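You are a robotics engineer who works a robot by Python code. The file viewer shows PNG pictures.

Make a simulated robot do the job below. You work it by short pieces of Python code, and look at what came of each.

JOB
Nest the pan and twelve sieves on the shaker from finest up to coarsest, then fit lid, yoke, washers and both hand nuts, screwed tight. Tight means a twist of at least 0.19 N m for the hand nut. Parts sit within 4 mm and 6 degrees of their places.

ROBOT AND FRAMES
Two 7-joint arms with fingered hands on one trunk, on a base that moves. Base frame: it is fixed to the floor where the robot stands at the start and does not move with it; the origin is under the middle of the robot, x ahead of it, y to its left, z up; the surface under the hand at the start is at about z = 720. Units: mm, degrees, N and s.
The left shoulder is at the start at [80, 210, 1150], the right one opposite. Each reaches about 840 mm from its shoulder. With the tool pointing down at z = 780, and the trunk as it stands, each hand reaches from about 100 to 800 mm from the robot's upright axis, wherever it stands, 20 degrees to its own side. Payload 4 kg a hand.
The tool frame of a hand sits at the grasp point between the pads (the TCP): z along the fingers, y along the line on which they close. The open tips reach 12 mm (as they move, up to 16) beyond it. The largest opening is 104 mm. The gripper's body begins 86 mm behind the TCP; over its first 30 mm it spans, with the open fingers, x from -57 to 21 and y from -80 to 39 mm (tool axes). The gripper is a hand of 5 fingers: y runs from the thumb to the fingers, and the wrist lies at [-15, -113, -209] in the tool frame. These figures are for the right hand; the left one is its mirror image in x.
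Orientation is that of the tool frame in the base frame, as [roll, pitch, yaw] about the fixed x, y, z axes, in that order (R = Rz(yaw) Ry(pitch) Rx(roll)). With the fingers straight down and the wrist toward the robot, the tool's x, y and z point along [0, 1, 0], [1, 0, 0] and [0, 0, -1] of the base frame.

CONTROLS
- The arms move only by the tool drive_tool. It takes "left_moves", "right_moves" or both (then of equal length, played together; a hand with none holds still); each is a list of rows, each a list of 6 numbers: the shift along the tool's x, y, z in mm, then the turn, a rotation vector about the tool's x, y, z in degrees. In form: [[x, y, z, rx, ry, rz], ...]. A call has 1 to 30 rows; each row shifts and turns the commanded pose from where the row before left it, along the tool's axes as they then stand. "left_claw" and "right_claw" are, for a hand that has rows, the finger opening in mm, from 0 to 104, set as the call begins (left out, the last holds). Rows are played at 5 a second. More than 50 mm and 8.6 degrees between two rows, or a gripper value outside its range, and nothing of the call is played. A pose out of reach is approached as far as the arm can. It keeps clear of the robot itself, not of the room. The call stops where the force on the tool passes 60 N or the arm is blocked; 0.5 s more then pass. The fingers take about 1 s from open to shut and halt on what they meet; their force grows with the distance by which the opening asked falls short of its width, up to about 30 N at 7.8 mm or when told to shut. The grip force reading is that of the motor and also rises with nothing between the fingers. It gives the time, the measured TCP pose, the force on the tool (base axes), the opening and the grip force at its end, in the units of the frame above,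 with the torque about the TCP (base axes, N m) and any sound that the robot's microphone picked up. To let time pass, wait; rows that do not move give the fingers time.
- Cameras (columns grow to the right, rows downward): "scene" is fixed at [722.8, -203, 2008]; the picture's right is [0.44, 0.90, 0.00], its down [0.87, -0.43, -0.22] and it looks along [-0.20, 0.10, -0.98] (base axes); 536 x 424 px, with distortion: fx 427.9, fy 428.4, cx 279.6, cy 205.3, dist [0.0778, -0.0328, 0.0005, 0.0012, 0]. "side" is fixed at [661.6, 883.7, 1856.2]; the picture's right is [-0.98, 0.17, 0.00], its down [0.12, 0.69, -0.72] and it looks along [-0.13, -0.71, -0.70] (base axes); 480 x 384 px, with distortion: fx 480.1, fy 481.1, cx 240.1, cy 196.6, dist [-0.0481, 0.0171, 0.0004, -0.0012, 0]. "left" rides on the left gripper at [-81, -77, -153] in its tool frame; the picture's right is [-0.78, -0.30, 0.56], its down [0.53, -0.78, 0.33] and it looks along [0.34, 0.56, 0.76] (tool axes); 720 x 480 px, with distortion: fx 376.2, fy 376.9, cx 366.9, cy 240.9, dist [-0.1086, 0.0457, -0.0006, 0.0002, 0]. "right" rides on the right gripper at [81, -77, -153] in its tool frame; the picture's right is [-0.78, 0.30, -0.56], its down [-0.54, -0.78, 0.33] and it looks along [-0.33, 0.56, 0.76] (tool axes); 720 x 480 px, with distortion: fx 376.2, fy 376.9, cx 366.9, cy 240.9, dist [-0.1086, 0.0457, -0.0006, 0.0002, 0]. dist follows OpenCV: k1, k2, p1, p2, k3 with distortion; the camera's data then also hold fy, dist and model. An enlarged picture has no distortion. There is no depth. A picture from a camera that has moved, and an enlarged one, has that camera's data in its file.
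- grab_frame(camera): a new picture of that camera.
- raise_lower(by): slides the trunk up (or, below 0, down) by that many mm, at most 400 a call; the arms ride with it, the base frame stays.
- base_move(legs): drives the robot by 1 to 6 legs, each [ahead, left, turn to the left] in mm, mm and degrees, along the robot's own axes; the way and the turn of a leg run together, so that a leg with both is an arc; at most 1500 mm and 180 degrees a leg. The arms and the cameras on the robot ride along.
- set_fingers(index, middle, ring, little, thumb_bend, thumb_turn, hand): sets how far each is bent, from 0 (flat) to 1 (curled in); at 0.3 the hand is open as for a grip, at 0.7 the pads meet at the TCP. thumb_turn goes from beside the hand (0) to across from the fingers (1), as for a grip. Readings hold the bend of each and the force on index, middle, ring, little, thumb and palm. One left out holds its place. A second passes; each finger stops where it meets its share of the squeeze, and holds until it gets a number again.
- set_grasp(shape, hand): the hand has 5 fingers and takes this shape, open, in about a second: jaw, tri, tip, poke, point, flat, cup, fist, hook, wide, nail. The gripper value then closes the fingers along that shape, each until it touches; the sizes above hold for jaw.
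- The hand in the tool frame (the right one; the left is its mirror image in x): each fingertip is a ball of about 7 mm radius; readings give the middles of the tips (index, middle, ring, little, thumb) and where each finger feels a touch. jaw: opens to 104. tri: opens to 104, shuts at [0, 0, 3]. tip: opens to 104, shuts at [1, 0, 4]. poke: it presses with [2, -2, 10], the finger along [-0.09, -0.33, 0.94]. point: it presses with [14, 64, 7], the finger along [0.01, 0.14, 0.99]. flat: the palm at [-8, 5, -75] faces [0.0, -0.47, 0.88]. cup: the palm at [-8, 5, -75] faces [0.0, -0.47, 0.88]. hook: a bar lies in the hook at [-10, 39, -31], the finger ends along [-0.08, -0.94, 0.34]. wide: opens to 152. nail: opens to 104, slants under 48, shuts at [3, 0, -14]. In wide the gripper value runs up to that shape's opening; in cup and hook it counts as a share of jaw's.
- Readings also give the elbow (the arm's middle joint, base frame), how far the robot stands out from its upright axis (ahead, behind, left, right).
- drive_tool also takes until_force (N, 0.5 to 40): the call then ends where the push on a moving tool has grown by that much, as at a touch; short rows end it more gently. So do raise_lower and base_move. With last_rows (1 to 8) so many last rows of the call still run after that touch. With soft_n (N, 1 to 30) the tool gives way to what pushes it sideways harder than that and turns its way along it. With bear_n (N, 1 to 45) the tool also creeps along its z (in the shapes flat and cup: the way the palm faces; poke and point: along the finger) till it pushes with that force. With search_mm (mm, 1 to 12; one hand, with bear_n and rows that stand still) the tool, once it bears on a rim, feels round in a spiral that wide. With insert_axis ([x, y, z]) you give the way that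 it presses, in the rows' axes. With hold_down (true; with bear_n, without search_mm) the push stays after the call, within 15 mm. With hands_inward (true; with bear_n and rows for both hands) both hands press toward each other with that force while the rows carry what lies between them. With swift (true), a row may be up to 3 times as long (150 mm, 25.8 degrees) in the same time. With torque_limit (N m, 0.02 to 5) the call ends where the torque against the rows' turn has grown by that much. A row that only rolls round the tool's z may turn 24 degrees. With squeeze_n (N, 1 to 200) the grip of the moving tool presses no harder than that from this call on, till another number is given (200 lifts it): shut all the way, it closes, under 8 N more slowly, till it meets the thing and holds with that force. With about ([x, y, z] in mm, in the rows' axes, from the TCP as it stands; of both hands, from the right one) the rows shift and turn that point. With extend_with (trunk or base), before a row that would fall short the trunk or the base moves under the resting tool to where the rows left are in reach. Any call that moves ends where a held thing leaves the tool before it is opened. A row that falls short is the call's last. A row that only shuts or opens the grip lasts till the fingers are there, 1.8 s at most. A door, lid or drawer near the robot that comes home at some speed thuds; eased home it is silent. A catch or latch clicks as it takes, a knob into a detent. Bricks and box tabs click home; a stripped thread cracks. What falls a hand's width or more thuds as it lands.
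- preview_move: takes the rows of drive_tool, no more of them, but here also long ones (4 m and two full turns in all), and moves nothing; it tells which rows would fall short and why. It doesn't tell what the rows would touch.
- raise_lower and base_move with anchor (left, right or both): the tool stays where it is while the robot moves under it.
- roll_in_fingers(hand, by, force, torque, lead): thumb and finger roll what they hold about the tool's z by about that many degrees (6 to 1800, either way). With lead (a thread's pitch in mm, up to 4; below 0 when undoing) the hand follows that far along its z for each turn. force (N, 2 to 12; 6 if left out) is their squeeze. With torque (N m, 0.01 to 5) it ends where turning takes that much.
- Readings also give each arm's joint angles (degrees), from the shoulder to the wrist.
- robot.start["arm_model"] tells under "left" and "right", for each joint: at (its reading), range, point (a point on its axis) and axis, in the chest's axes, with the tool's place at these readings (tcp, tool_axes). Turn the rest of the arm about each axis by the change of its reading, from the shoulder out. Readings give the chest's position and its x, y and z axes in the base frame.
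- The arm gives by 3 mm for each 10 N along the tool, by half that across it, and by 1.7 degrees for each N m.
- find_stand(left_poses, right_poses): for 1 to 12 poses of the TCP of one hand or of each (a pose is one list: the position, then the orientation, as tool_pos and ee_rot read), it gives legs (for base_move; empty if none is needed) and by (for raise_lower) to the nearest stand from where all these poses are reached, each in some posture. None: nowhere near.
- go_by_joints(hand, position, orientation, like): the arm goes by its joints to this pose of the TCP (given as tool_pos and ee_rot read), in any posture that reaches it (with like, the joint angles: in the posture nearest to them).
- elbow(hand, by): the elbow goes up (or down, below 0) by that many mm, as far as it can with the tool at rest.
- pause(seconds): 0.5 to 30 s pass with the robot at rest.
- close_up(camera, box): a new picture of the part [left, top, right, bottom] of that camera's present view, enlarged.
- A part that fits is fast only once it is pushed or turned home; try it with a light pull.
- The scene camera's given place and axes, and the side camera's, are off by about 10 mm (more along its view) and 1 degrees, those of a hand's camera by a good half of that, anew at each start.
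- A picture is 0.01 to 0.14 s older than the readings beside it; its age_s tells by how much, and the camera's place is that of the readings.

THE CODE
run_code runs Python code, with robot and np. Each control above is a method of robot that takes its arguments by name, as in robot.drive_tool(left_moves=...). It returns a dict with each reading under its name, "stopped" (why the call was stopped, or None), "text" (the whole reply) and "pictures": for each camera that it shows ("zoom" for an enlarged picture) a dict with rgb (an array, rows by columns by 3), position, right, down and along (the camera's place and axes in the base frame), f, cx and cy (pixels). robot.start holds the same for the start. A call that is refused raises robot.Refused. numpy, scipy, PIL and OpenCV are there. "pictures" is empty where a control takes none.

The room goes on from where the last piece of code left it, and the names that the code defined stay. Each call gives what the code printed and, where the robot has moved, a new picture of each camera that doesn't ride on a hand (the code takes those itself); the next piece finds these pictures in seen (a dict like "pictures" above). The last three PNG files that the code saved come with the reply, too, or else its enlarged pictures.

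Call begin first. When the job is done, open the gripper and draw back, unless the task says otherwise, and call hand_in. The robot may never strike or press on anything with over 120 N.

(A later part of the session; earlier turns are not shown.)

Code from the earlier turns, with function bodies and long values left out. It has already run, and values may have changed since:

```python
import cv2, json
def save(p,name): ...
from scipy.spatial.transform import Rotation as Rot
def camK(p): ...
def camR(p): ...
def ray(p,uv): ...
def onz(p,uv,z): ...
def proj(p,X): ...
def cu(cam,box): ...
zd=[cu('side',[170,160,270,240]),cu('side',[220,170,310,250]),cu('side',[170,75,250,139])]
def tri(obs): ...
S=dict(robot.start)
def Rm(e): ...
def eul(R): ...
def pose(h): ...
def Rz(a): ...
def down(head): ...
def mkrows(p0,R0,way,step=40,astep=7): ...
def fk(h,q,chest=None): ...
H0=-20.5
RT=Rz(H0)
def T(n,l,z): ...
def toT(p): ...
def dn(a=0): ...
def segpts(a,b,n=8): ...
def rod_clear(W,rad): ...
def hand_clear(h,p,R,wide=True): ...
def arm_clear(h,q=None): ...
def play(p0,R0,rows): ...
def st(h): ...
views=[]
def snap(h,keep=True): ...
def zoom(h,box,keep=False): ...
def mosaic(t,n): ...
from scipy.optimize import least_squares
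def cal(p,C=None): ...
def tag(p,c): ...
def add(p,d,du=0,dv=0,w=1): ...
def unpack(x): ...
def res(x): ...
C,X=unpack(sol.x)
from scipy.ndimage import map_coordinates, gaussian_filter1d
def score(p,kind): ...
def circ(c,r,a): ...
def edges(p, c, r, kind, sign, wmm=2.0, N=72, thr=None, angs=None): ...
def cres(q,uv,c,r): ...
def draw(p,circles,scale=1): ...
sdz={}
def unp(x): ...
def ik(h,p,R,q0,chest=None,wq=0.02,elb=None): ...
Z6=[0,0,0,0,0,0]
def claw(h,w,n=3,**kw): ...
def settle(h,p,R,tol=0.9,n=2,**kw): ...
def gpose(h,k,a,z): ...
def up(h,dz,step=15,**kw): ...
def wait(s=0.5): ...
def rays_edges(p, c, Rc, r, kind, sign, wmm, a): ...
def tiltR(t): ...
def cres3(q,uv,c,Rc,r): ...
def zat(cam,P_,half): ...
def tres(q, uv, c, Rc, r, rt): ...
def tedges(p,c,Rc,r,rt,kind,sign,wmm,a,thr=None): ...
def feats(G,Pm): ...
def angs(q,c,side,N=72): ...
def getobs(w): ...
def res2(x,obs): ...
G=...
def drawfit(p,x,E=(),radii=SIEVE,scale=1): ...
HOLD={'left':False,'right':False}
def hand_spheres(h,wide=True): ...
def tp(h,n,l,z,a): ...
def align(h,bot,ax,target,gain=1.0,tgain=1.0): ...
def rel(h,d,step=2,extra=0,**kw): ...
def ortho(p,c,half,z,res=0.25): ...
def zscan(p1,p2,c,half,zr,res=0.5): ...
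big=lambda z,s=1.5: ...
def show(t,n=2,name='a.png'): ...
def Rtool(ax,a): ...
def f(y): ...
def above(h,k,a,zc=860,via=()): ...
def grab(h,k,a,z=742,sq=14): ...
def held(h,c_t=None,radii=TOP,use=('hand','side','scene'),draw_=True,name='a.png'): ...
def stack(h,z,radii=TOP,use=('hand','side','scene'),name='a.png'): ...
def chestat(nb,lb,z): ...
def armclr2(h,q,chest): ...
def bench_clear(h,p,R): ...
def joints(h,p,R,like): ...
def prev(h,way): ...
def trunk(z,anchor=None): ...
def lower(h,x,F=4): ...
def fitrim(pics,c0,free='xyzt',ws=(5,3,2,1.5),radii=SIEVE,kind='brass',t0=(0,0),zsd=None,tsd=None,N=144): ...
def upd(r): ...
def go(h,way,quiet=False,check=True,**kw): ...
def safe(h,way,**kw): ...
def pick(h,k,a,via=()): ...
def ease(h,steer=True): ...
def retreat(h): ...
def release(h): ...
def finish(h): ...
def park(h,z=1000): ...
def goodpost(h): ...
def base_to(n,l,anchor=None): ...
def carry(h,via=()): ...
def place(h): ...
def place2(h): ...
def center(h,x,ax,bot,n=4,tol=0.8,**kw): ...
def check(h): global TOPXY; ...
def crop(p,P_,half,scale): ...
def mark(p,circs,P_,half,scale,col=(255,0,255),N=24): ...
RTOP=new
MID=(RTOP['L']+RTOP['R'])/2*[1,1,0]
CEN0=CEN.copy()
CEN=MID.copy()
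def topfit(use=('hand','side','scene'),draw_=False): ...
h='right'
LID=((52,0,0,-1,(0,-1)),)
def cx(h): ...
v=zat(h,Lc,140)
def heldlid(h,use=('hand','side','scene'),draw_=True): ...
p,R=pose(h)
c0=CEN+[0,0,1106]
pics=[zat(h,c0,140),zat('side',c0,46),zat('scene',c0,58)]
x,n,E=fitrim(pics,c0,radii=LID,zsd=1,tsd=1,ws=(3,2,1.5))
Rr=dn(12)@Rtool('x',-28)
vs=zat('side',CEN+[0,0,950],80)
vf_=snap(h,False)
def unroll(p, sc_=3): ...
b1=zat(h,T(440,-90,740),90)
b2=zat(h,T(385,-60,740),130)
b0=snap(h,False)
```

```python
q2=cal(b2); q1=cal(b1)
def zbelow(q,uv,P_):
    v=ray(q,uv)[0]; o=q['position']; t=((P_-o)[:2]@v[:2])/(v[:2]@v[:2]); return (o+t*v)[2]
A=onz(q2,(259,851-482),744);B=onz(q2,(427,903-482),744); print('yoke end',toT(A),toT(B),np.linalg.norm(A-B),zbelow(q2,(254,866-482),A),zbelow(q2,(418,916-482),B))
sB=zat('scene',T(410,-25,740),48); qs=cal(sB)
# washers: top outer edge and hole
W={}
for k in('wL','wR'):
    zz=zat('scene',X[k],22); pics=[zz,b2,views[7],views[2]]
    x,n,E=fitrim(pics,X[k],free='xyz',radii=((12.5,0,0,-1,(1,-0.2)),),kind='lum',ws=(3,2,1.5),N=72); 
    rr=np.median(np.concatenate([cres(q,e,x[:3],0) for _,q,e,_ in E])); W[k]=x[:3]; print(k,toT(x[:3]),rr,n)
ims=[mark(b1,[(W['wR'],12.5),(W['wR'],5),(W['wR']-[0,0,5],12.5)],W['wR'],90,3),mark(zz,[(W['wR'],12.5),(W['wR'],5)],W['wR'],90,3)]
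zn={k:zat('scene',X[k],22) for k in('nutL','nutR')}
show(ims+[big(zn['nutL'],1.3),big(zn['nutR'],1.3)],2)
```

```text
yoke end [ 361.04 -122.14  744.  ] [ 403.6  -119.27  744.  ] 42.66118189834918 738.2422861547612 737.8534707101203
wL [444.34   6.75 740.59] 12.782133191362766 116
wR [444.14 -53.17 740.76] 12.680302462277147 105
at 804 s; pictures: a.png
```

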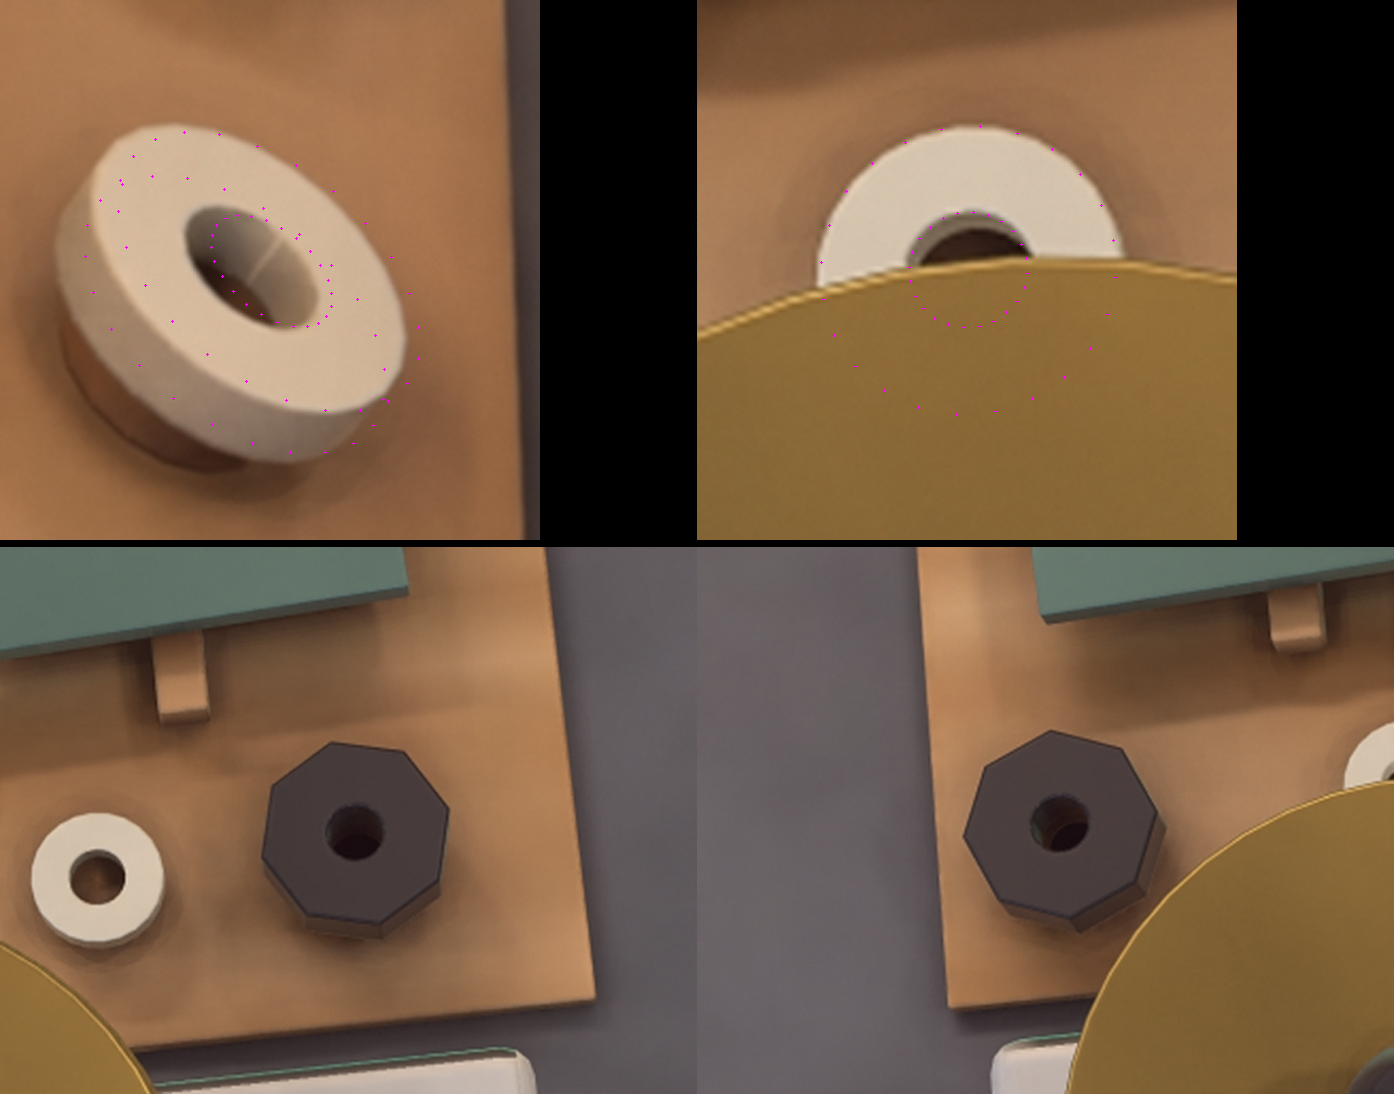

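```python
def s_circle(cx_,cy_,r,hole,N):
    a=np.linspace(0,2*np.pi,N,endpoint=False); n=np.c_[np.cos(a),np.sin(a)]
    return np.c_[n*r+[cx_,cy_],-n if hole else n]
def s_poly(V,ds):
    out=[]
    for a,b in zip(V,np.roll(V,-1,0)):
        L_=np.linalg.norm(b-a); t=(b-a)/L_; k=max(2,int(L_/ds))
        for s in np.linspace(1.2,L_-1.2,k): out.append(np.r_[a+t*s,t[1],-t[0]])
    return np.array(out)
def yoke_model(w=20.,L_=95.,r=5.5,rc=12.5,d=82.):
    return np.vstack([s_poly(np.array([[-w,-L_],[w,-L_],[w,L_],[-w,L_]]),4),s_circle(0,d,r,1,24),s_circle(0,-d,r,1,24),s_circle(0,0,rc,1,24)])
def oR(x): return tiltR(x[3:5])@Rz(H0+x[5])
def dark(p):
    if '_sdark' not in p: p['_sdark']=-p['rgb'].astype(float).mean(2)
def sc2(p,kind):
    key='_s'+kind
    if key not in p:
        I=p['rgb'].astype(float)
        p[key]={'dark':lambda:-I.mean(2),'white':lambda:I[...,2],'green':lambda:I[...,1]-I[...,0],'lum':lambda:I.mean(2)}[kind]()
    return p[key]
def ext_pts(q,x,M,th,toponly=False):
    R=oR(x); P_=np.c_[M[:,:2],np.zeros(len(M))]@R.T+x[:3]; n=np.c_[M[:,2:4],np.zeros(len(M))]@R.T
    front=((q['position']-P_)*n).sum(1)>0
    return P_-np.outer(front*th,R[:,2]),n,np.cross(R[:,2],n),front
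def ext_edges(p,x,M,th,kind,w,thr,toponly=False):
    q=cal(p); P_,n,t,front=ext_pts(q,x,M,th); Sx=sc2(p,kind); H,W_=Sx.shape
    v=P_-q['position']; m=np.cross(t,v); m/=np.linalg.norm(m,axis=1)[:,None]; m*=np.sign((m*n).sum(1))[:,None]
    ok=(v@q['along'])/np.linalg.norm(v,axis=1)>0.6
    if toponly: ok&=~front
    u0=proj(q,P_); nr=proj(q,P_+m)-u0; s_=np.linalg.norm(nr,axis=1); nr/=s_[:,None]; I=[];U=[]
    for i in np.where(ok)[0]:
        ww=max(w*s_[i],1.6); tt=np.arange(-ww-2,ww+2.01,0.25); Q=u0[i]+tt[:,None]*nr[i]
        if Q.min()<1 or Q[:,0].max()>W_-2 or Q[:,1].max()>H-2: continue
        g=-gaussian_filter1d(map_coordinates(Sx,[Q[:,1],Q[:,0]],order=1),3,order=1)*4; j=8+np.argmax(g[8:-8])
        if j<=8 or j>=len(g)-9 or g[j]<thr: continue
        dj=0.5*(g[j-1]-g[j+1])/(g[j-1]-2*g[j]+g[j+1]+1e-9); I.append(i); U.append(u0[i]+(tt[j]+0.25*dj)*nr[i])
    return np.array(I,int),np.array(U).reshape(-1,2)
def ext_res(q,x,M,th,I,rays):
    P_,n,t,_=ext_pts(q,x,M[I],th); m=np.cross(t,rays); m/=np.linalg.norm(m,axis=1)[:,None]; m*=np.sign((m*n).sum(1))[:,None]
    return ((q['position']-P_)*m).sum(1)
def fitext(pics,x0,model,th,kind,thr,par=(),sd=(1e3,1e3,1,1,1,1e3),ws=(4,2.5,1.5,1.0),nui=1.5,toponly=False):
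    x=np.r_[x0,0,0,0,par].astype(float); x00=x.copy(); sd=np.array(sd,float)
    usenui=any(p['cam'] in('scene','side') for p in pics)
    def xp(x,p): return np.r_[x[:3]+(x[6:9] if usenui and p['cam'] in('left','right') else 0),x[3:6]]
    for w in ws:
        M=model(*x[9:]); E=[]
        for p in pics:
            I,U=ext_edges(p,xp(x,p),M,th,kind,w,thr,toponly)
            if len(I): q=cal(p); E.append((p,q,I,U,ray(q,U)))
        def rs(y):
            M=model(*y[9:]); return np.concatenate([ext_res(q,xp(y,p),M,th,I,ry) for p,q,I,U,ry in E])
        def f(y):
            r=rs(y)/(0.2*w); return np.r_[np.sign(r)*np.sqrt(np.log1p(r**2)),(y[:6]-x00[:6])/sd,y[6:9]*nui,(y[9:]-x00[9:])*0.3]
        x=least_squares(f,x,x_scale=1.0,diff_step=None).x
    return x,int((abs(rs(x))<0.35).sum()),E
def drawext(p,x,M,th,E=(),scale=1):
    q=cal(p); I=cv2.resize(p['rgb'],None,fx=scale,fy=scale,interpolation=cv2.INTER_CUBIC)
    P_,_,_,_=ext_pts(q,x[:6],M,th)
    for u in proj(q,P_):
        u=(u+.5)*scale-.5
        if abs(u).max()<5000: cv2.circle(I,(int(round(u[0])),int(round(u[1]))),1,(255,0,255),-1)
    return I
def ymod(w,L_,r,rc,d):
    M=yoke_model(); n=len(M)-72; M=M.copy()
    M[:n,0]*=w/20; M[:n,1]*=L_/95; M[n:]=np.vstack([s_circle(0,d,r,1,24),s_circle(0,-d,r,1,24),s_circle(0,0,rc,1,24)]); return M
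sY=zat('scene',np.r_[G['yC'],744],45)
xy,n,E=fitext([sY,sdz['yC'],zd[1],b2],np.r_[G['yC'],744,0,0,2.8],ymod,6,'green',2,par=(20,95,5.5,12.5,82),sd=(1e3,1e3,3,.1,.1,1e3))
print(toT(xy[:3]),xy[3:],n); YM=ymod(*xy[9:]); YP=xy[9:].copy()
show([drawext(sY,xy,YM,6,scale=1.7),drawext(zd[1],xy,YM,6,scale=1.8)])
```

```text
[378.44 -25.11 745.76] [-0.03  0.13  2.84 -1.09  0.78 -0.62 20.99 97.97  5.4  12.35 81.85] 502
at 804 s; pictures: a.png
```

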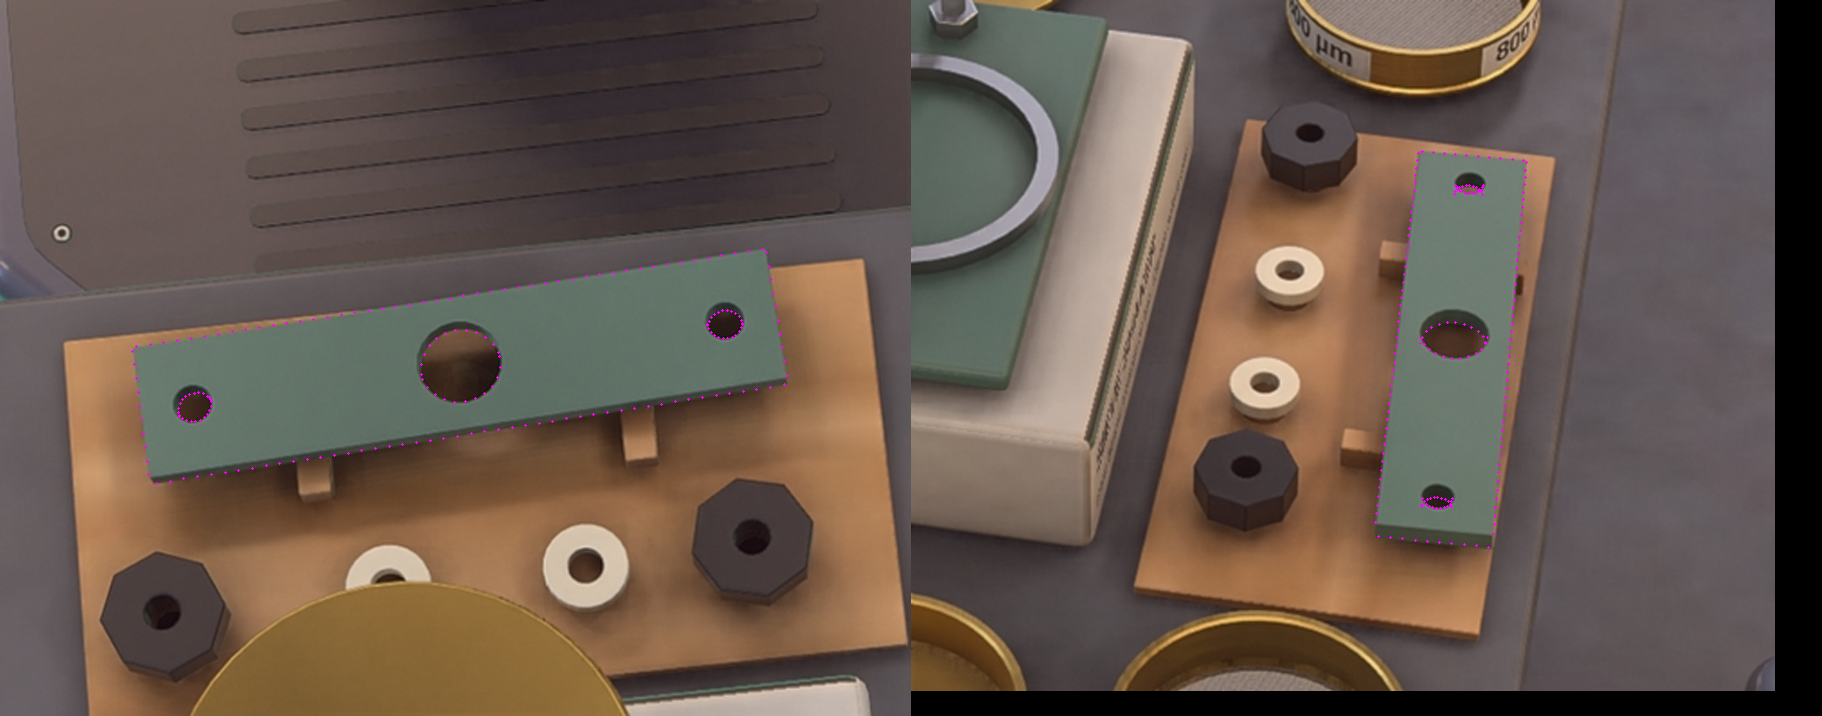

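```python
YM=ymod(21,98,5.45,12.4,81.87)
safe(h,[(T(430,-300,950),dn(20))],step=30,wide=False)
goodpost(h)
claw(h,58,n=4)
R=dn(xy[5]); p=np.r_[xy[:2],790]
safe(h,[(T(400,-200,950),dn(5)),(p+[0,0,60],R),(p,R)],step=28,wide=False)
v=snap(h,False); x,n,E=fitext([v],xy[:6],lambda:YM,6,'green',2,sd=(1e3,1e3,.1,.1,.1,1e3),ws=(3,2,1.5)); print(toT(x[:3]-xy[:3]),x[5],n)
show([drawext(v,x,YM,6)],1)
```

```text
t=806.9 right T[ 429.76 -298.82  949.8 ] head 19.8 zax [-0.2 -0.2] F[-1.39  0.01 -0.1 ] M[0.0, 0.0, 0.0] w45.0 ff[0.0, 0.0, 0.1, 0.1, 0.0, 0.1] q[-32.5, -20.0, 49.1, 96.2, 40.8, -54.7, -46.1] armclr [ 289.4  1099.95]
ik [ 104.    100.5  -106.85  119.36   92.44  -33.34   -1.93] 0.0064488095992132535
t=813.1 right T[ 428.46 -373.29 1205.1 ] head 15.2 zax [ 0.3 -0.1] F[-0.62  1.37 -0.4 ] M[0.0, 0.04, 0.0] w45.0 ff[0.1, 0.0, 0.1, 0.0, 0.1, 0.0] q[106.0, 96.6, -104.5, 119.8, 90.2, -36.9, -2.8] armclr [ 427.8  1354.02] [  45.88 -502.77 1499.3 ]
Traceback (most recent call last):
  File "code84", line 7, in <module>
    safe(h,[(T(400,-200,950),dn(5)),(p+[0,0,60],R),(p,R)],step=28,wide=False)
    ~~~~^^^^^^^^^^^^^^^^^^^^^^^^^^^^^^^^^^^^^^^^^^^^^^^^^^^^^^^^^^^^^^^^^^^^^
  File "code51", line 5, in safe
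    if 'every row' not in t: raise Exception(t)
                             ^^^^^^^^^^^^^^^^^^
Exception: right hand would fall short: row 7, 8 (row 7: joint 3 at its end (1 is at the shoulder); short by 49.0 mm and 0.0 degrees; another posture of the arm reaches the last pose; with extend_with the robot looks for a place from which the rows are in reach)
at 814 s; pictures: scene, side
```

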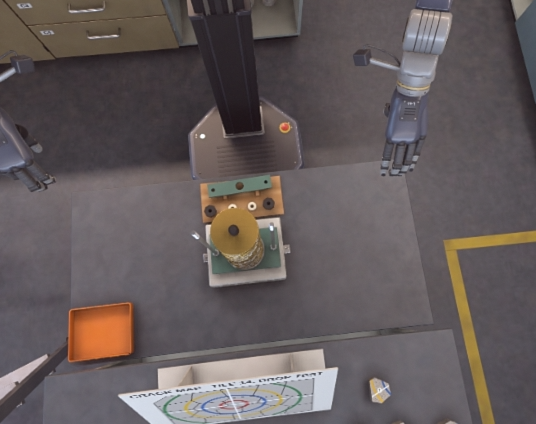

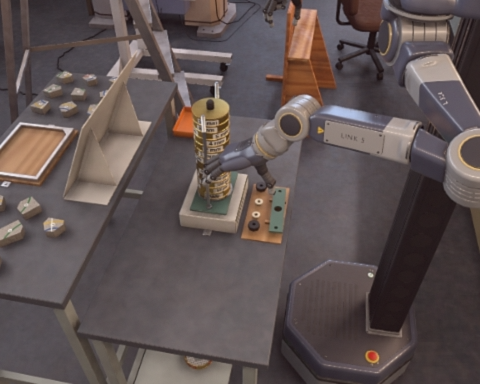

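```python
base_to(5,-15); trunk(1360)
way=[(T(400,-200,950),dn(5)),(p+[0,0,60],R),(p,R)]
print(prev(h,way+[(p-[0,0,46],R)]))
safe(h,way,step=28,wide=False)
v=snap(h,False); x,n,E=fitext([v],xy[:6],lambda:YM,6,'green',2,sd=(1e3,1e3,.1,.1,.1,1e3),ws=(3,2,1.5)); print(toT(x[:3]-xy[:3]),x[5],n)
show([drawext(v,x,YM,6)],1)
```

```text
base [  3.69 -11.01] -20.1
chest [   5.78  -14.6  1360.8 ]
every row is in reach
t=825.0 right T[378.85 -25.86 791.7 ] head 2.9 zax [0.1 0. ] F[-0.25 -0.2   0.1 ] M[-0.01, 0.0, 0.03] w56.0 ff[0.1, 0.0, 0.0, 0.0, 0.0, 0.1] q[65.3, 10.2, -121.9, 78.5, -26.8, -54.0, 68.3] armclr [256.77 939.8 ]
[-0.41  0.59  0.01] 2.7662295822562646 118
at 825 s; pictures: scene, side, a.png
```

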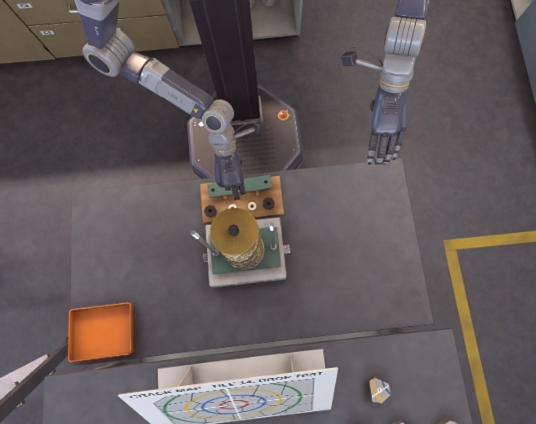

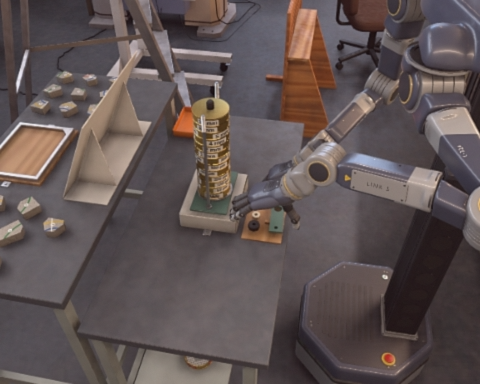

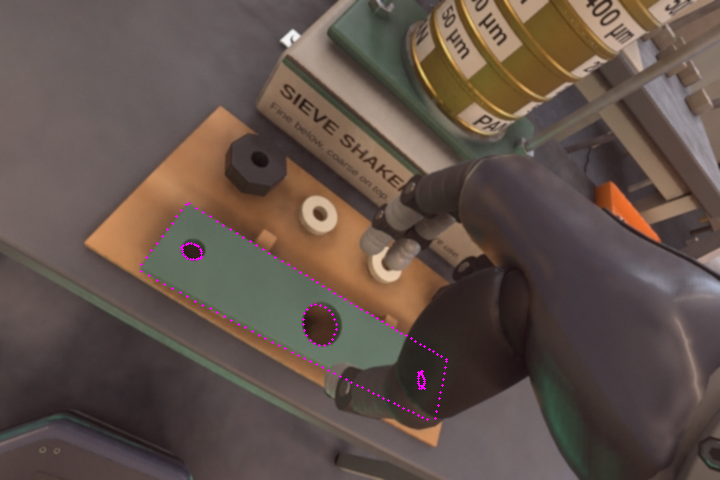

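```python
p=np.r_[xy[:2],745.8]
go(h,[(p+[0,0,15],R)],step=10,wide=False,quiet=True)
r=go(h,[(p,R)],step=5,until_force=5,wide=False); print(toT(pose(h)[0]-p))
e=p-pose(h)[0]
if abs(e[2])>0.9: rel(h,[0,0,e[2]*0.8],step=1,extra=2); wait(); print(toT(pose(h)[0]-p))
claw(h,0,n=8,squeeze_n=18); print(st(h),S.get('right_touch'),S['right_fingertips'])
up(h,12,step=3,quiet=True); up(h,30,step=10); print(S['right_mean force'],S.get('right_touch'))
def heldyoke(h,x0=None,use=('hand','side','scene'),draw_=True,ws=(4,2.5,1.5,1.0)):
    p,R=pose(h); pics=[]
    if x0 is None:
        Ro=R@YREL[1]; ax=Ro[:,2]; t=np.degrees(np.cross([0,0,1.],ax))[:2]; Ry=tiltR(t).T@Ro
        x0=np.r_[p+R@YREL[0],t,np.degrees(np.arctan2(Ry[1,0],Ry[0,0]))-H0]
    if 'hand' in use: pics.append(snap(h,False))
    if 'side' in use: pics.append(zat('side',x0[:3],62))
    if 'scene' in use: pics.append(zat('scene',x0[:3],64))
    x,n,E=fitext(pics,x0,lambda:YM,6,'green',2,sd=(2,2,1,1,1,1),ws=ws)
    Ro=oR(x); YREL[:]=[R.T@(x[:3]-p),R.T@Ro]
    hl=x[:3]+Ro@[0,81.87,-6]; hr=x[:3]+Ro@[0,-81.87,-6]
    print('yoke tool',YREL[0],'axis T',np.degrees(toT(Ro[:,2]))[:2],'yaw %.2f'%x[5],'inl',n,'L',toT(hl-RTOP['L']),'R',toT(hr-RTOP['R']))
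    if draw_: show([drawext(q,x,YM,6) for q in pics],3)
    return x,hl,hr,pics
YREL=[np.array([0,0,0.]),dn(0).T@RT]
x,hl,hr,pics=heldyoke(h)
```

```text
t=828.6 right T[379.12 -23.73 744.5 ] head 2.6 zax [ 0.  -0.2] F[-0.37  0.71  0.4 ] M[-0.01, 0.0, 0.0] w56.0 ff[0.0, 0.0, 0.1, 0.1, 0.1, 0.1] q[64.5, 4.1, -115.2, 66.6, -34.6, -44.6, 70.1] armclr [257.15 892.88]
[ 0.68  1.38 -1.3 ]
[ 0.61  1.56 -0.7 ]
t=832.6 right T[379.03 -23.77 745.3 ] head 2.6 zax [ 0.  -0.1] F[ 0.64 -0.29  0.1 ] M[0.01, 0.01, -0.01] w35.2 ff[8.5, 8.0, 0.0, 0.0, 16.7, 0.0] q[64.3, 4.5, -115.5, 67.0, -34.2, -44.9, 70.3] armclr [257.08 894.13] [[8.5, 19.8, 3.1], [-8.9, 19.7, 3.5], None, None, [0.0, -22.2, 2.9]] [[9.1, 24.7, 3.4], [-8.8, 25.0, 4.4], [-24.8, -5.5, -65.2], [-36.7, -6.4, -71.1], [0.3, -27.4, 2.5]]
t=835.9 right T[378.23 -24.49 788.  ] head 2.6 zax [ 0.  -0.2] F[-0.21 -0.29 -0.8 ] M[0.01, 0.02, 0.01] w35.1 ff[8.5, 8.1, 0.0, 0.0, 16.6, 0.1] q[65.8, 9.1, -121.6, 77.4, -27.8, -53.4, 68.4] armclr [257.38 936.05]
[0.31, -0.42, -1.92] [[9.1, 20.8, 3.0], [-9.1, 20.1, 3.9], None, None, [-0.3, -21.4, 3.1]]
yoke tool [-0.17 -0.16  0.28] axis T [-0.42  0.9 ] yaw 3.01 inl 250 L [-210.37   -1.86 -357.17] R [-201.28   -1.61 -354.65]
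at 836 s; pictures: scene, side, a.png
```

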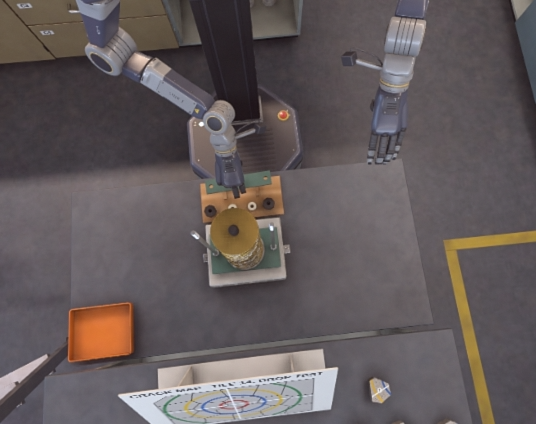

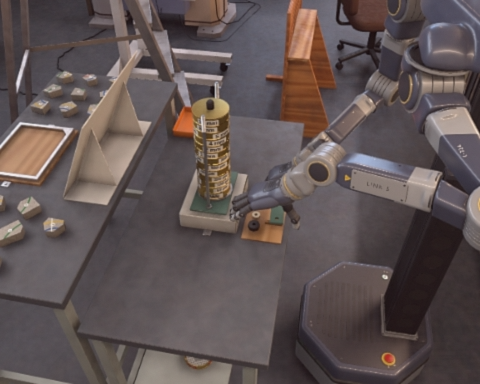

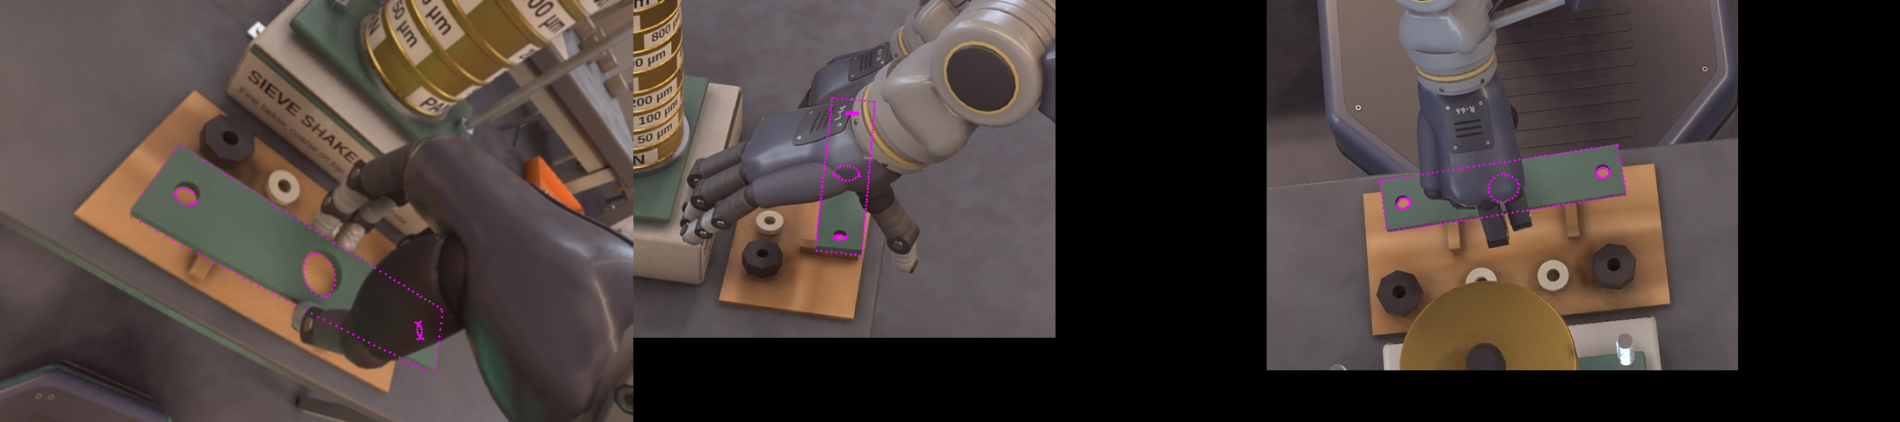

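```python
HOLD[h]=False
safe(h,[(T(400,-25,980),dn(0))],step=22,wide=False)
trunk(1455,'right')
safe(h,[(T(440,-23,1175),dn(-0.5)),(T(584,-23,1170),dn(-0.5))],step=20,wide=False)
x,hl,hr,pics=heldyoke(h)
```

```text
t=839.2 right T[401.53 -24.85 981.5 ] head 0.4 zax [-0.2 -0. ] F[ 0.3  -0.53 -1.9 ] M[0.0, 0.01, 0.03] w34.8 ff[8.4, 8.1, 0.1, 0.1, 16.6, 0.1] q[74.2, -9.4, -110.2, 108.0, -28.6, -79.3, 30.9] armclr [ 240.96 1003.38]
chest [   6.8   -12.19 1454.1 ]
t=847.3 right T[ 583.86  -22.24 1170.5 ] head -0.5 zax [-0.  -0.1] F[-0.14  0.37 -1.2 ] M[0.01, 0.02, -0.02] w34.2 ff[9.1, 7.8, 0.0, 0.0, 17.1, 0.1] q[5.8, 51.0, -52.4, 81.0, 12.9, -87.3, 47.5] armclr [ 195.43 1193.89]
yoke tool [-0.19 -0.57 -1.36] axis T [-0.32 -0.95] yaw 0.35 inl 253 L [-1.37  0.7  29.64] R [ 0.13  0.72 26.82]
at 847 s; pictures: scene, side, a.png
```

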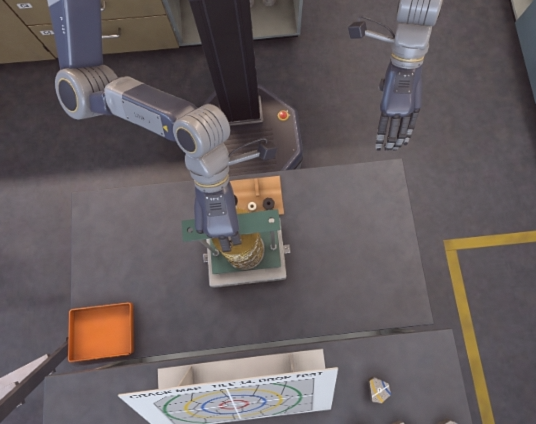

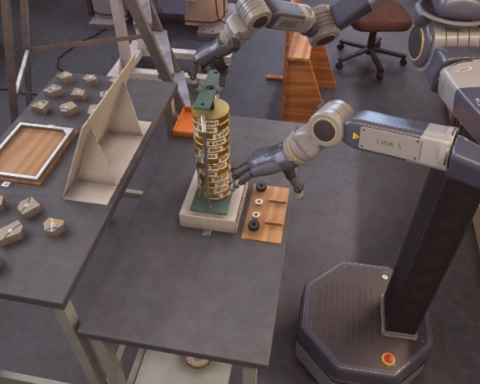

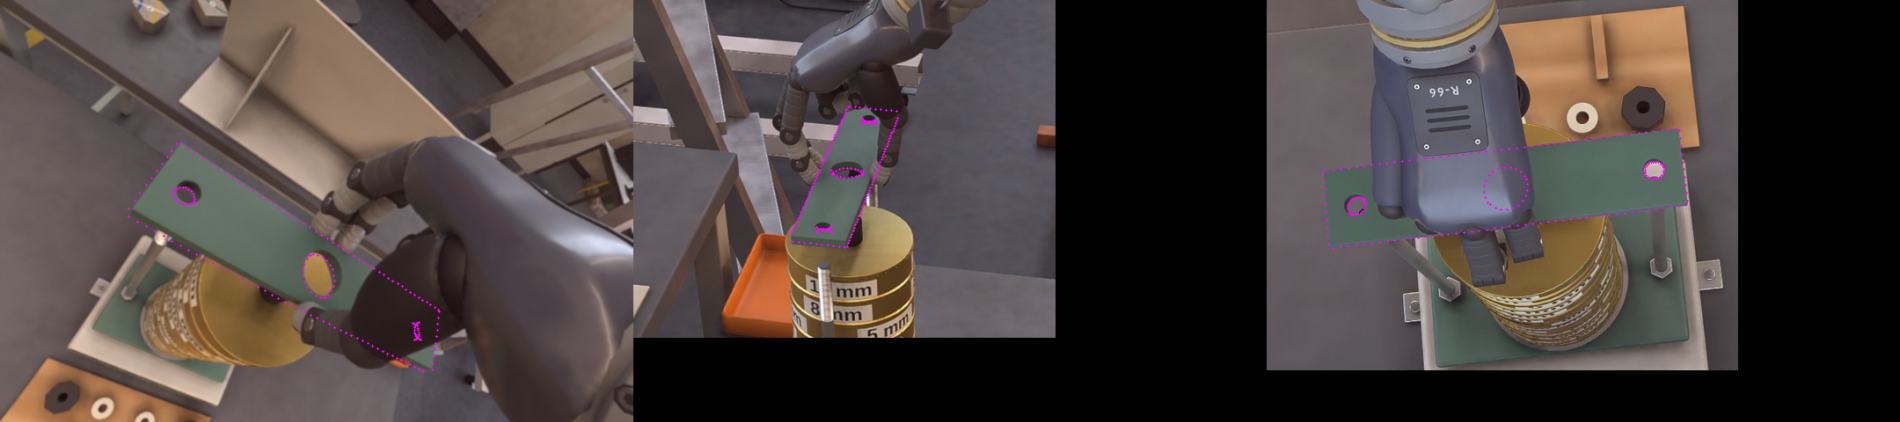

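```python
dv=toT(RTOP['L']-RTOP['R']); YAW=-np.degrees(np.arctan2(dv[0],dv[1])); print(YAW)
def ymove(x,dz,gain=1.,rg=1.,step=3):
    p,R=pose(h); Ro=oR(x); c=x[:3]-6*Ro[:,2]
    rv=Rot.from_matrix(Rz(H0+YAW)@Ro.T).as_rotvec()*rg; dR=Rot.from_rotvec(rv).as_matrix()
    tgt=MID+[0,0,RTOP['L'][2]+dz]; p1=c+(tgt-c)*[gain,gain,1]+dR@(p-c)
    upd(robot.drive_tool(right_moves=mkrows(p,R,[(p1,dR@R)],step,0.5)+[Z6]*2)); wait(0.8)
ymove(x,10); x,hl,hr,pics=heldyoke(h,draw_=False)
ymove(x,5,0.8,0.8,2); x,hl,hr,pics=heldyoke(h,draw_=False)
ymove(x,2.5,0.8,0.8,1); x,hl,hr,pics=heldyoke(h,draw_=False)
def holes():
    ims=[zat('scene',RTOP['R'],22),zat('scene',RTOP['L'],22),zat('side',RTOP['L'],20),zat('side',RTOP['R'],20),zat(h,RTOP['L'],60)]
    show([ims[0]['rgb'][60:360,110:430],ims[1]['rgb'][60:360,110:430],ims[2]['rgb'][40:340,80:400],ims[3]['rgb'][40:340,80:400],cv2.resize(ims[4]['rgb'][:,100:620],(320,300))],5)
holes()
```

```text
-0.16911690199371074
yoke tool [ 0.14 -1.51 -0.63] axis T [-0.01  1.63] yaw -1.37 inl 253 L [ 0.13 -0.65  8.13] R [-3.31 -0.53 12.68]
yoke tool [ 1.08 -1.3  -1.91] axis T [0.33 0.33] yaw 0.82 inl 261 L [-0.97  0.58  5.19] R [1.86 0.6  6.  ]
yoke tool [ 0.43 -1.55 -2.28] axis T [-0.23 -0.01] yaw 0.31 inl 261 L [-0.01  0.25  2.12] R [1.35 0.25 1.99]
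at 855 s; pictures: scene, side, a.png
```

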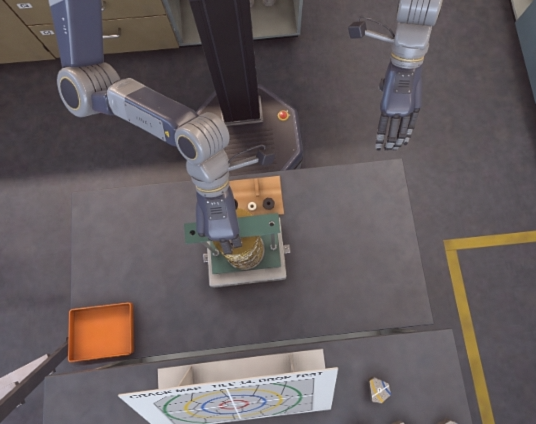

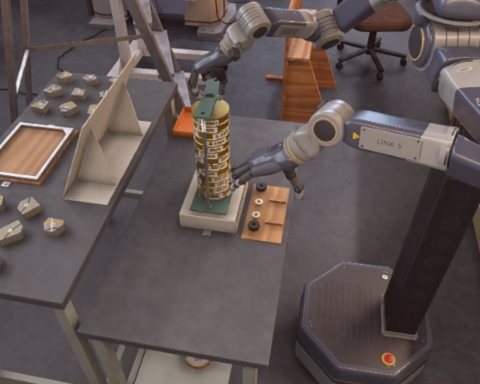

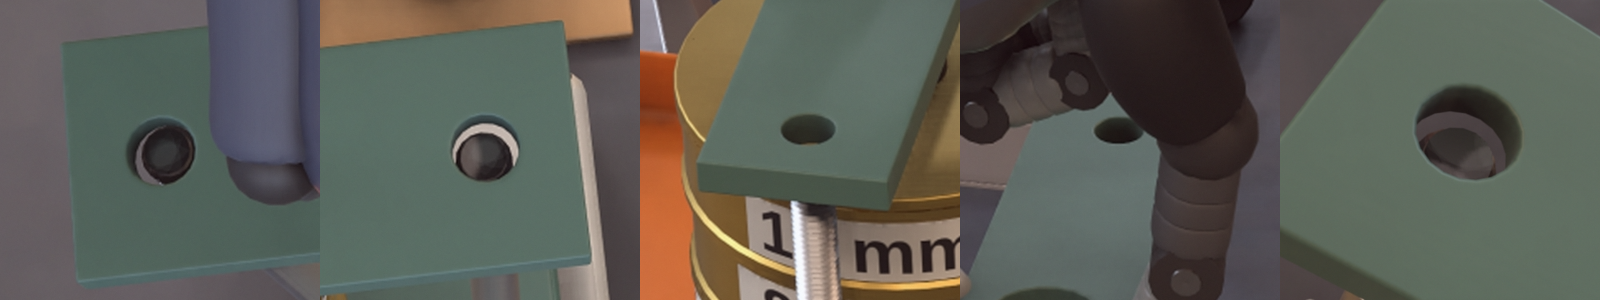

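```python
ymove(x,0.7,0.8,0.8,0.7); x,hl,hr,pics=heldyoke(h,draw_=False,ws=(2,1.5,1))
if max(np.linalg.norm((hl-RTOP['L'])[:2]),np.linalg.norm((hr-RTOP['R'])[:2]))<1.2:
    z0=pose(h)[0][2]; rel(h,[0,0,-10],step=0.7,until_force=3); wait(); print(z0-pose(h)[0][2],st(h),S['right_mean force'])
    x,hl,hr,pics=heldyoke(h,draw_=False)
holes()
```

```text
yoke tool [ 0.14 -0.81 -1.73] axis T [-0.07 -0.95] yaw -0.05 inl 256 L [-0.34 -0.32  1.42] R [ 0.01 -0.3  -1.41]
9.200000000000045 t=860.9 right T[ 584.84  -24.   1132.7 ] head -1.0 zax [0.  0.9] F[ 0.   0.  -2.2] M[-0.01, 0.01, 0.01] w34.7 ff[9.8, 7.0, 0.0, 0.0, 16.7, 0.0] q[6.7, 46.5, -53.5, 79.1, 10.0, -81.7, 48.3] armclr [ 171.32 1177.04] [-0.31, -0.18, -1.49]
yoke tool [ 1.08 -1.14 -1.05] axis T [-0.7  -0.93] yaw -0.80 inl 248 L [ 0.74  0.18 -8.47] R [ -1.04   0.22 -11.25]
at 861 s; pictures: scene, side, a.png
```

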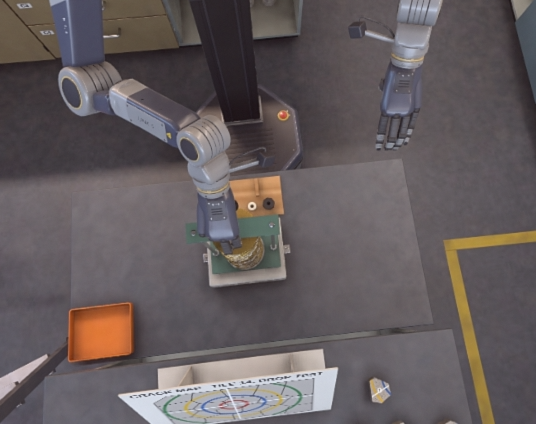

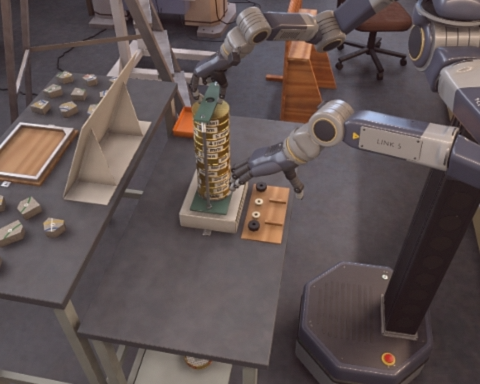

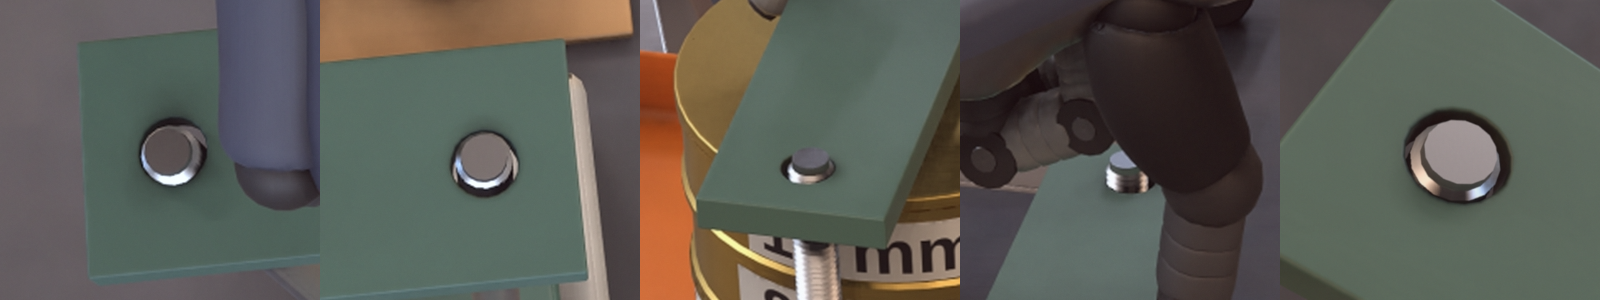

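```python
ymove(x,-13,0.5,0.5,1); print(st(h))
z0=pose(h)[0][2]; rel(h,[0,0,-18],step=1,until_force=3.5); wait(); print(z0-pose(h)[0][2],st(h),S['right_mean force'],S.get('right_touch'))
x,hl,hr,pics=heldyoke(h)
```

```text
t=863.0 right T[ 584.35  -24.4  1128.3 ] head -1.0 zax [-0.6  0.2] F[ 0.42  0.58 -1.1 ] M[0.01, -0.03, -0.02] w34.7 ff[9.7, 7.2, 0.0, 0.0, 16.8, 0.0] q[6.3, 46.7, -53.4, 78.2, 10.3, -81.8, 48.0] armclr [ 169.08 1177.78]
STOPPED: stopped in row 16 (right hand): the force on the tool changed by as much as was asked; the commanded pose now lies on the row's line, as far along as the tool got
12.599999999999909 t=867.2 right T[ 584.87  -23.78 1115.7 ] head -1.0 zax [-0.5  0.2] F[-0.36  0.4  -1.1 ] M[-0.04, 0.0, 0.02] w34.6 ff[9.7, 8.5, 0.1, 0.0, 17.3, 0.0] q[6.8, 46.0, -55.0, 77.0, 10.0, -79.8, 49.0] armclr [ 161.28 1176.31] [-0.05, 0.18, -0.39] [[9.1, 20.2, 3.7], [-9.5, 19.5, 4.8], None, None, [-0.4, -22.3, 3.5]]
yoke tool [ 0.53 -1.37 -1.71] axis T [ 0.22 -0.45] yaw -0.42 inl 222 L [ -0.09  -0.16 -25.51] R [ -0.8   -0.15 -26.9 ]
at 867 s; pictures: scene, side, a.png
```

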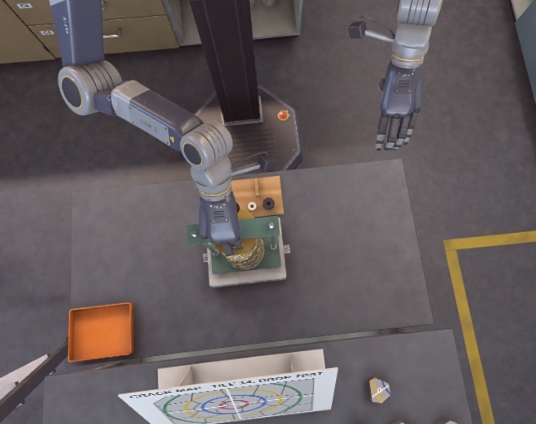

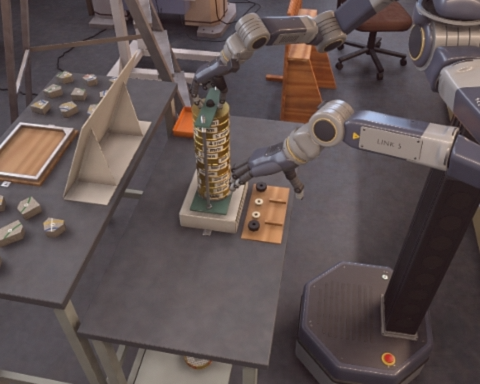

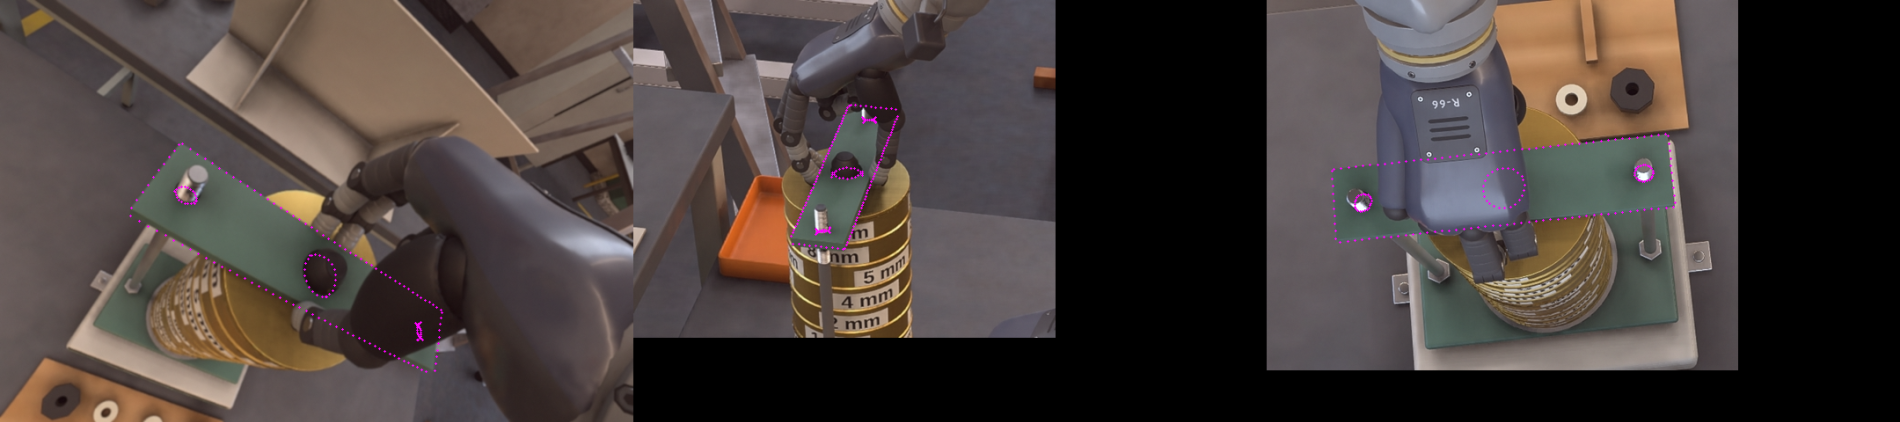

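```python
rel(h,[0,0,1.5],step=1,extra=1)
for s_ in(10,5,2,1): claw(h,0,n=4,squeeze_n=s_)
claw(h,54,n=4); print(st(h))
p,R=pose(h); go(h,[(p+[0,0,50],R)],step=10,wide=False,quiet=True,minclr=None); go(h,[(T(450,-40,1175),dn(0))],step=25,wide=False)
x0=np.r_[MID[:2],1112.3,0,0,YAW]
pics=[snap(h,False),zat('side',x0[:3],62),zat('scene',x0[:3],64)]
x,n,E=fitext(pics,x0,lambda:YM,6,'green',2,sd=(2,2,2,1,1,1)); print(toT(x[:3]-MID),x[3:6],n); YOKE=x[:6]
show([drawext(q,x,YM,6) for q in pics],3)
```

```text
t=874.4 right T[ 583.71  -24.96 1117.1 ] head -0.6 zax [-0.6  0. ] F[-0.13  0.06 -0.2 ] M[-0.02, -0.01, -0.01] w55.5 ff[0.1, 0.0, 0.1, 0.0, 0.1, 0.0] q[6.9, 46.1, -54.9, 77.1, 10.3, -79.8, 48.4] armclr [ 162.8  1177.42]
t=878.9 right T[ 448.5   -41.67 1175.8 ] head 0.1 zax [-0.1  0.2] F[ 0.91 -0.73  0.4 ] M[-0.01, 0.0, 0.03] w55.5 ff[0.1, 0.0, 0.1, 0.0, 0.0, 0.1] q[14.7, 36.0, -61.4, 111.2, 4.3, -103.4, 51.3] armclr [ 271.31 1144.47]
[  -0.82    0.4  1115.31] [-0.12 -0.48 -0.04] 274
at 879 s; pictures: scene, side, a.png
```

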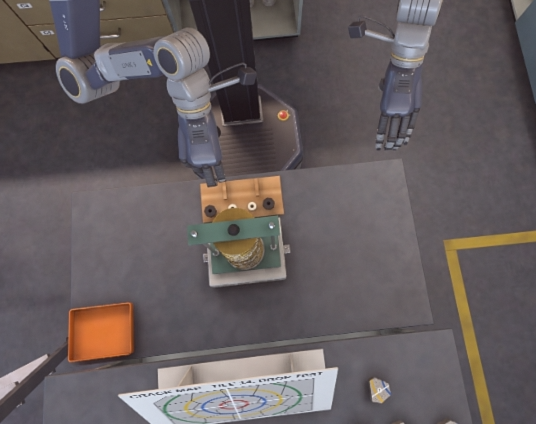

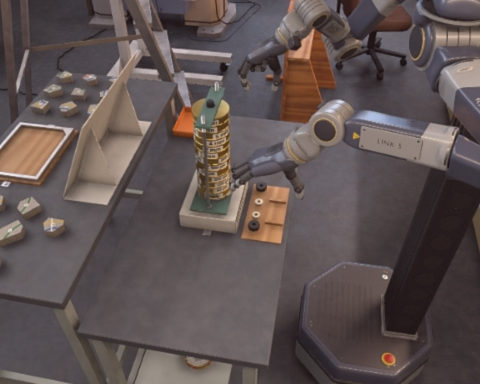

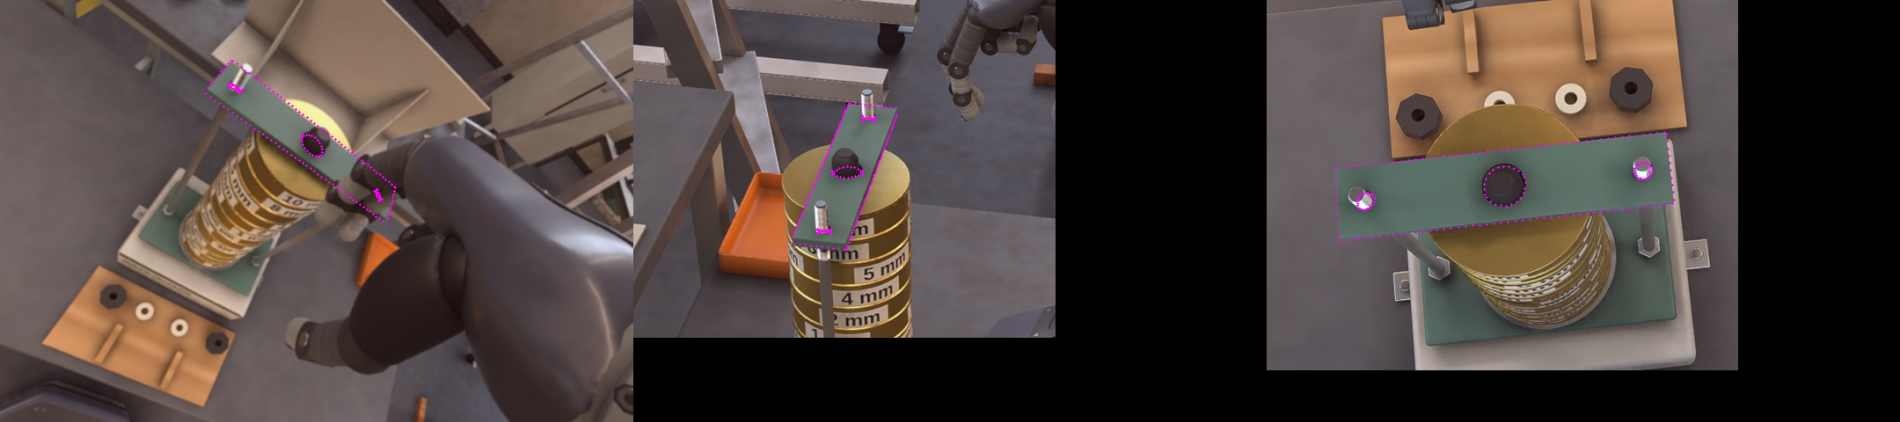

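```python
Rr=dn(12)@Rtool('x',-30)
safe(h,[(T(440,-110,1060),Rr)],step=20,astep=5,wide=False)
z1=zat(h,MID+[0,0,1112],150); print(toT(z1['position']))
show([big(z1,1.8)],1)
```

```text
t=882.2 right T[ 440.95 -109.72 1059.  ] head 11.8 zax [28.1  5.9] F[ 0.15  0.16 -0.8 ] M[0.01, 0.01, -0.04] w55.5 ff[0.0, 0.0, 0.0, 0.0, 0.1, 0.1] q[88.7, 36.5, -141.9, 108.2, -46.2, -42.7, 81.4] armclr [ 280.56 1122.39]
[ 283.93  -59.54 1152.9 ]
at 882 s; pictures: scene, side, a.png
```

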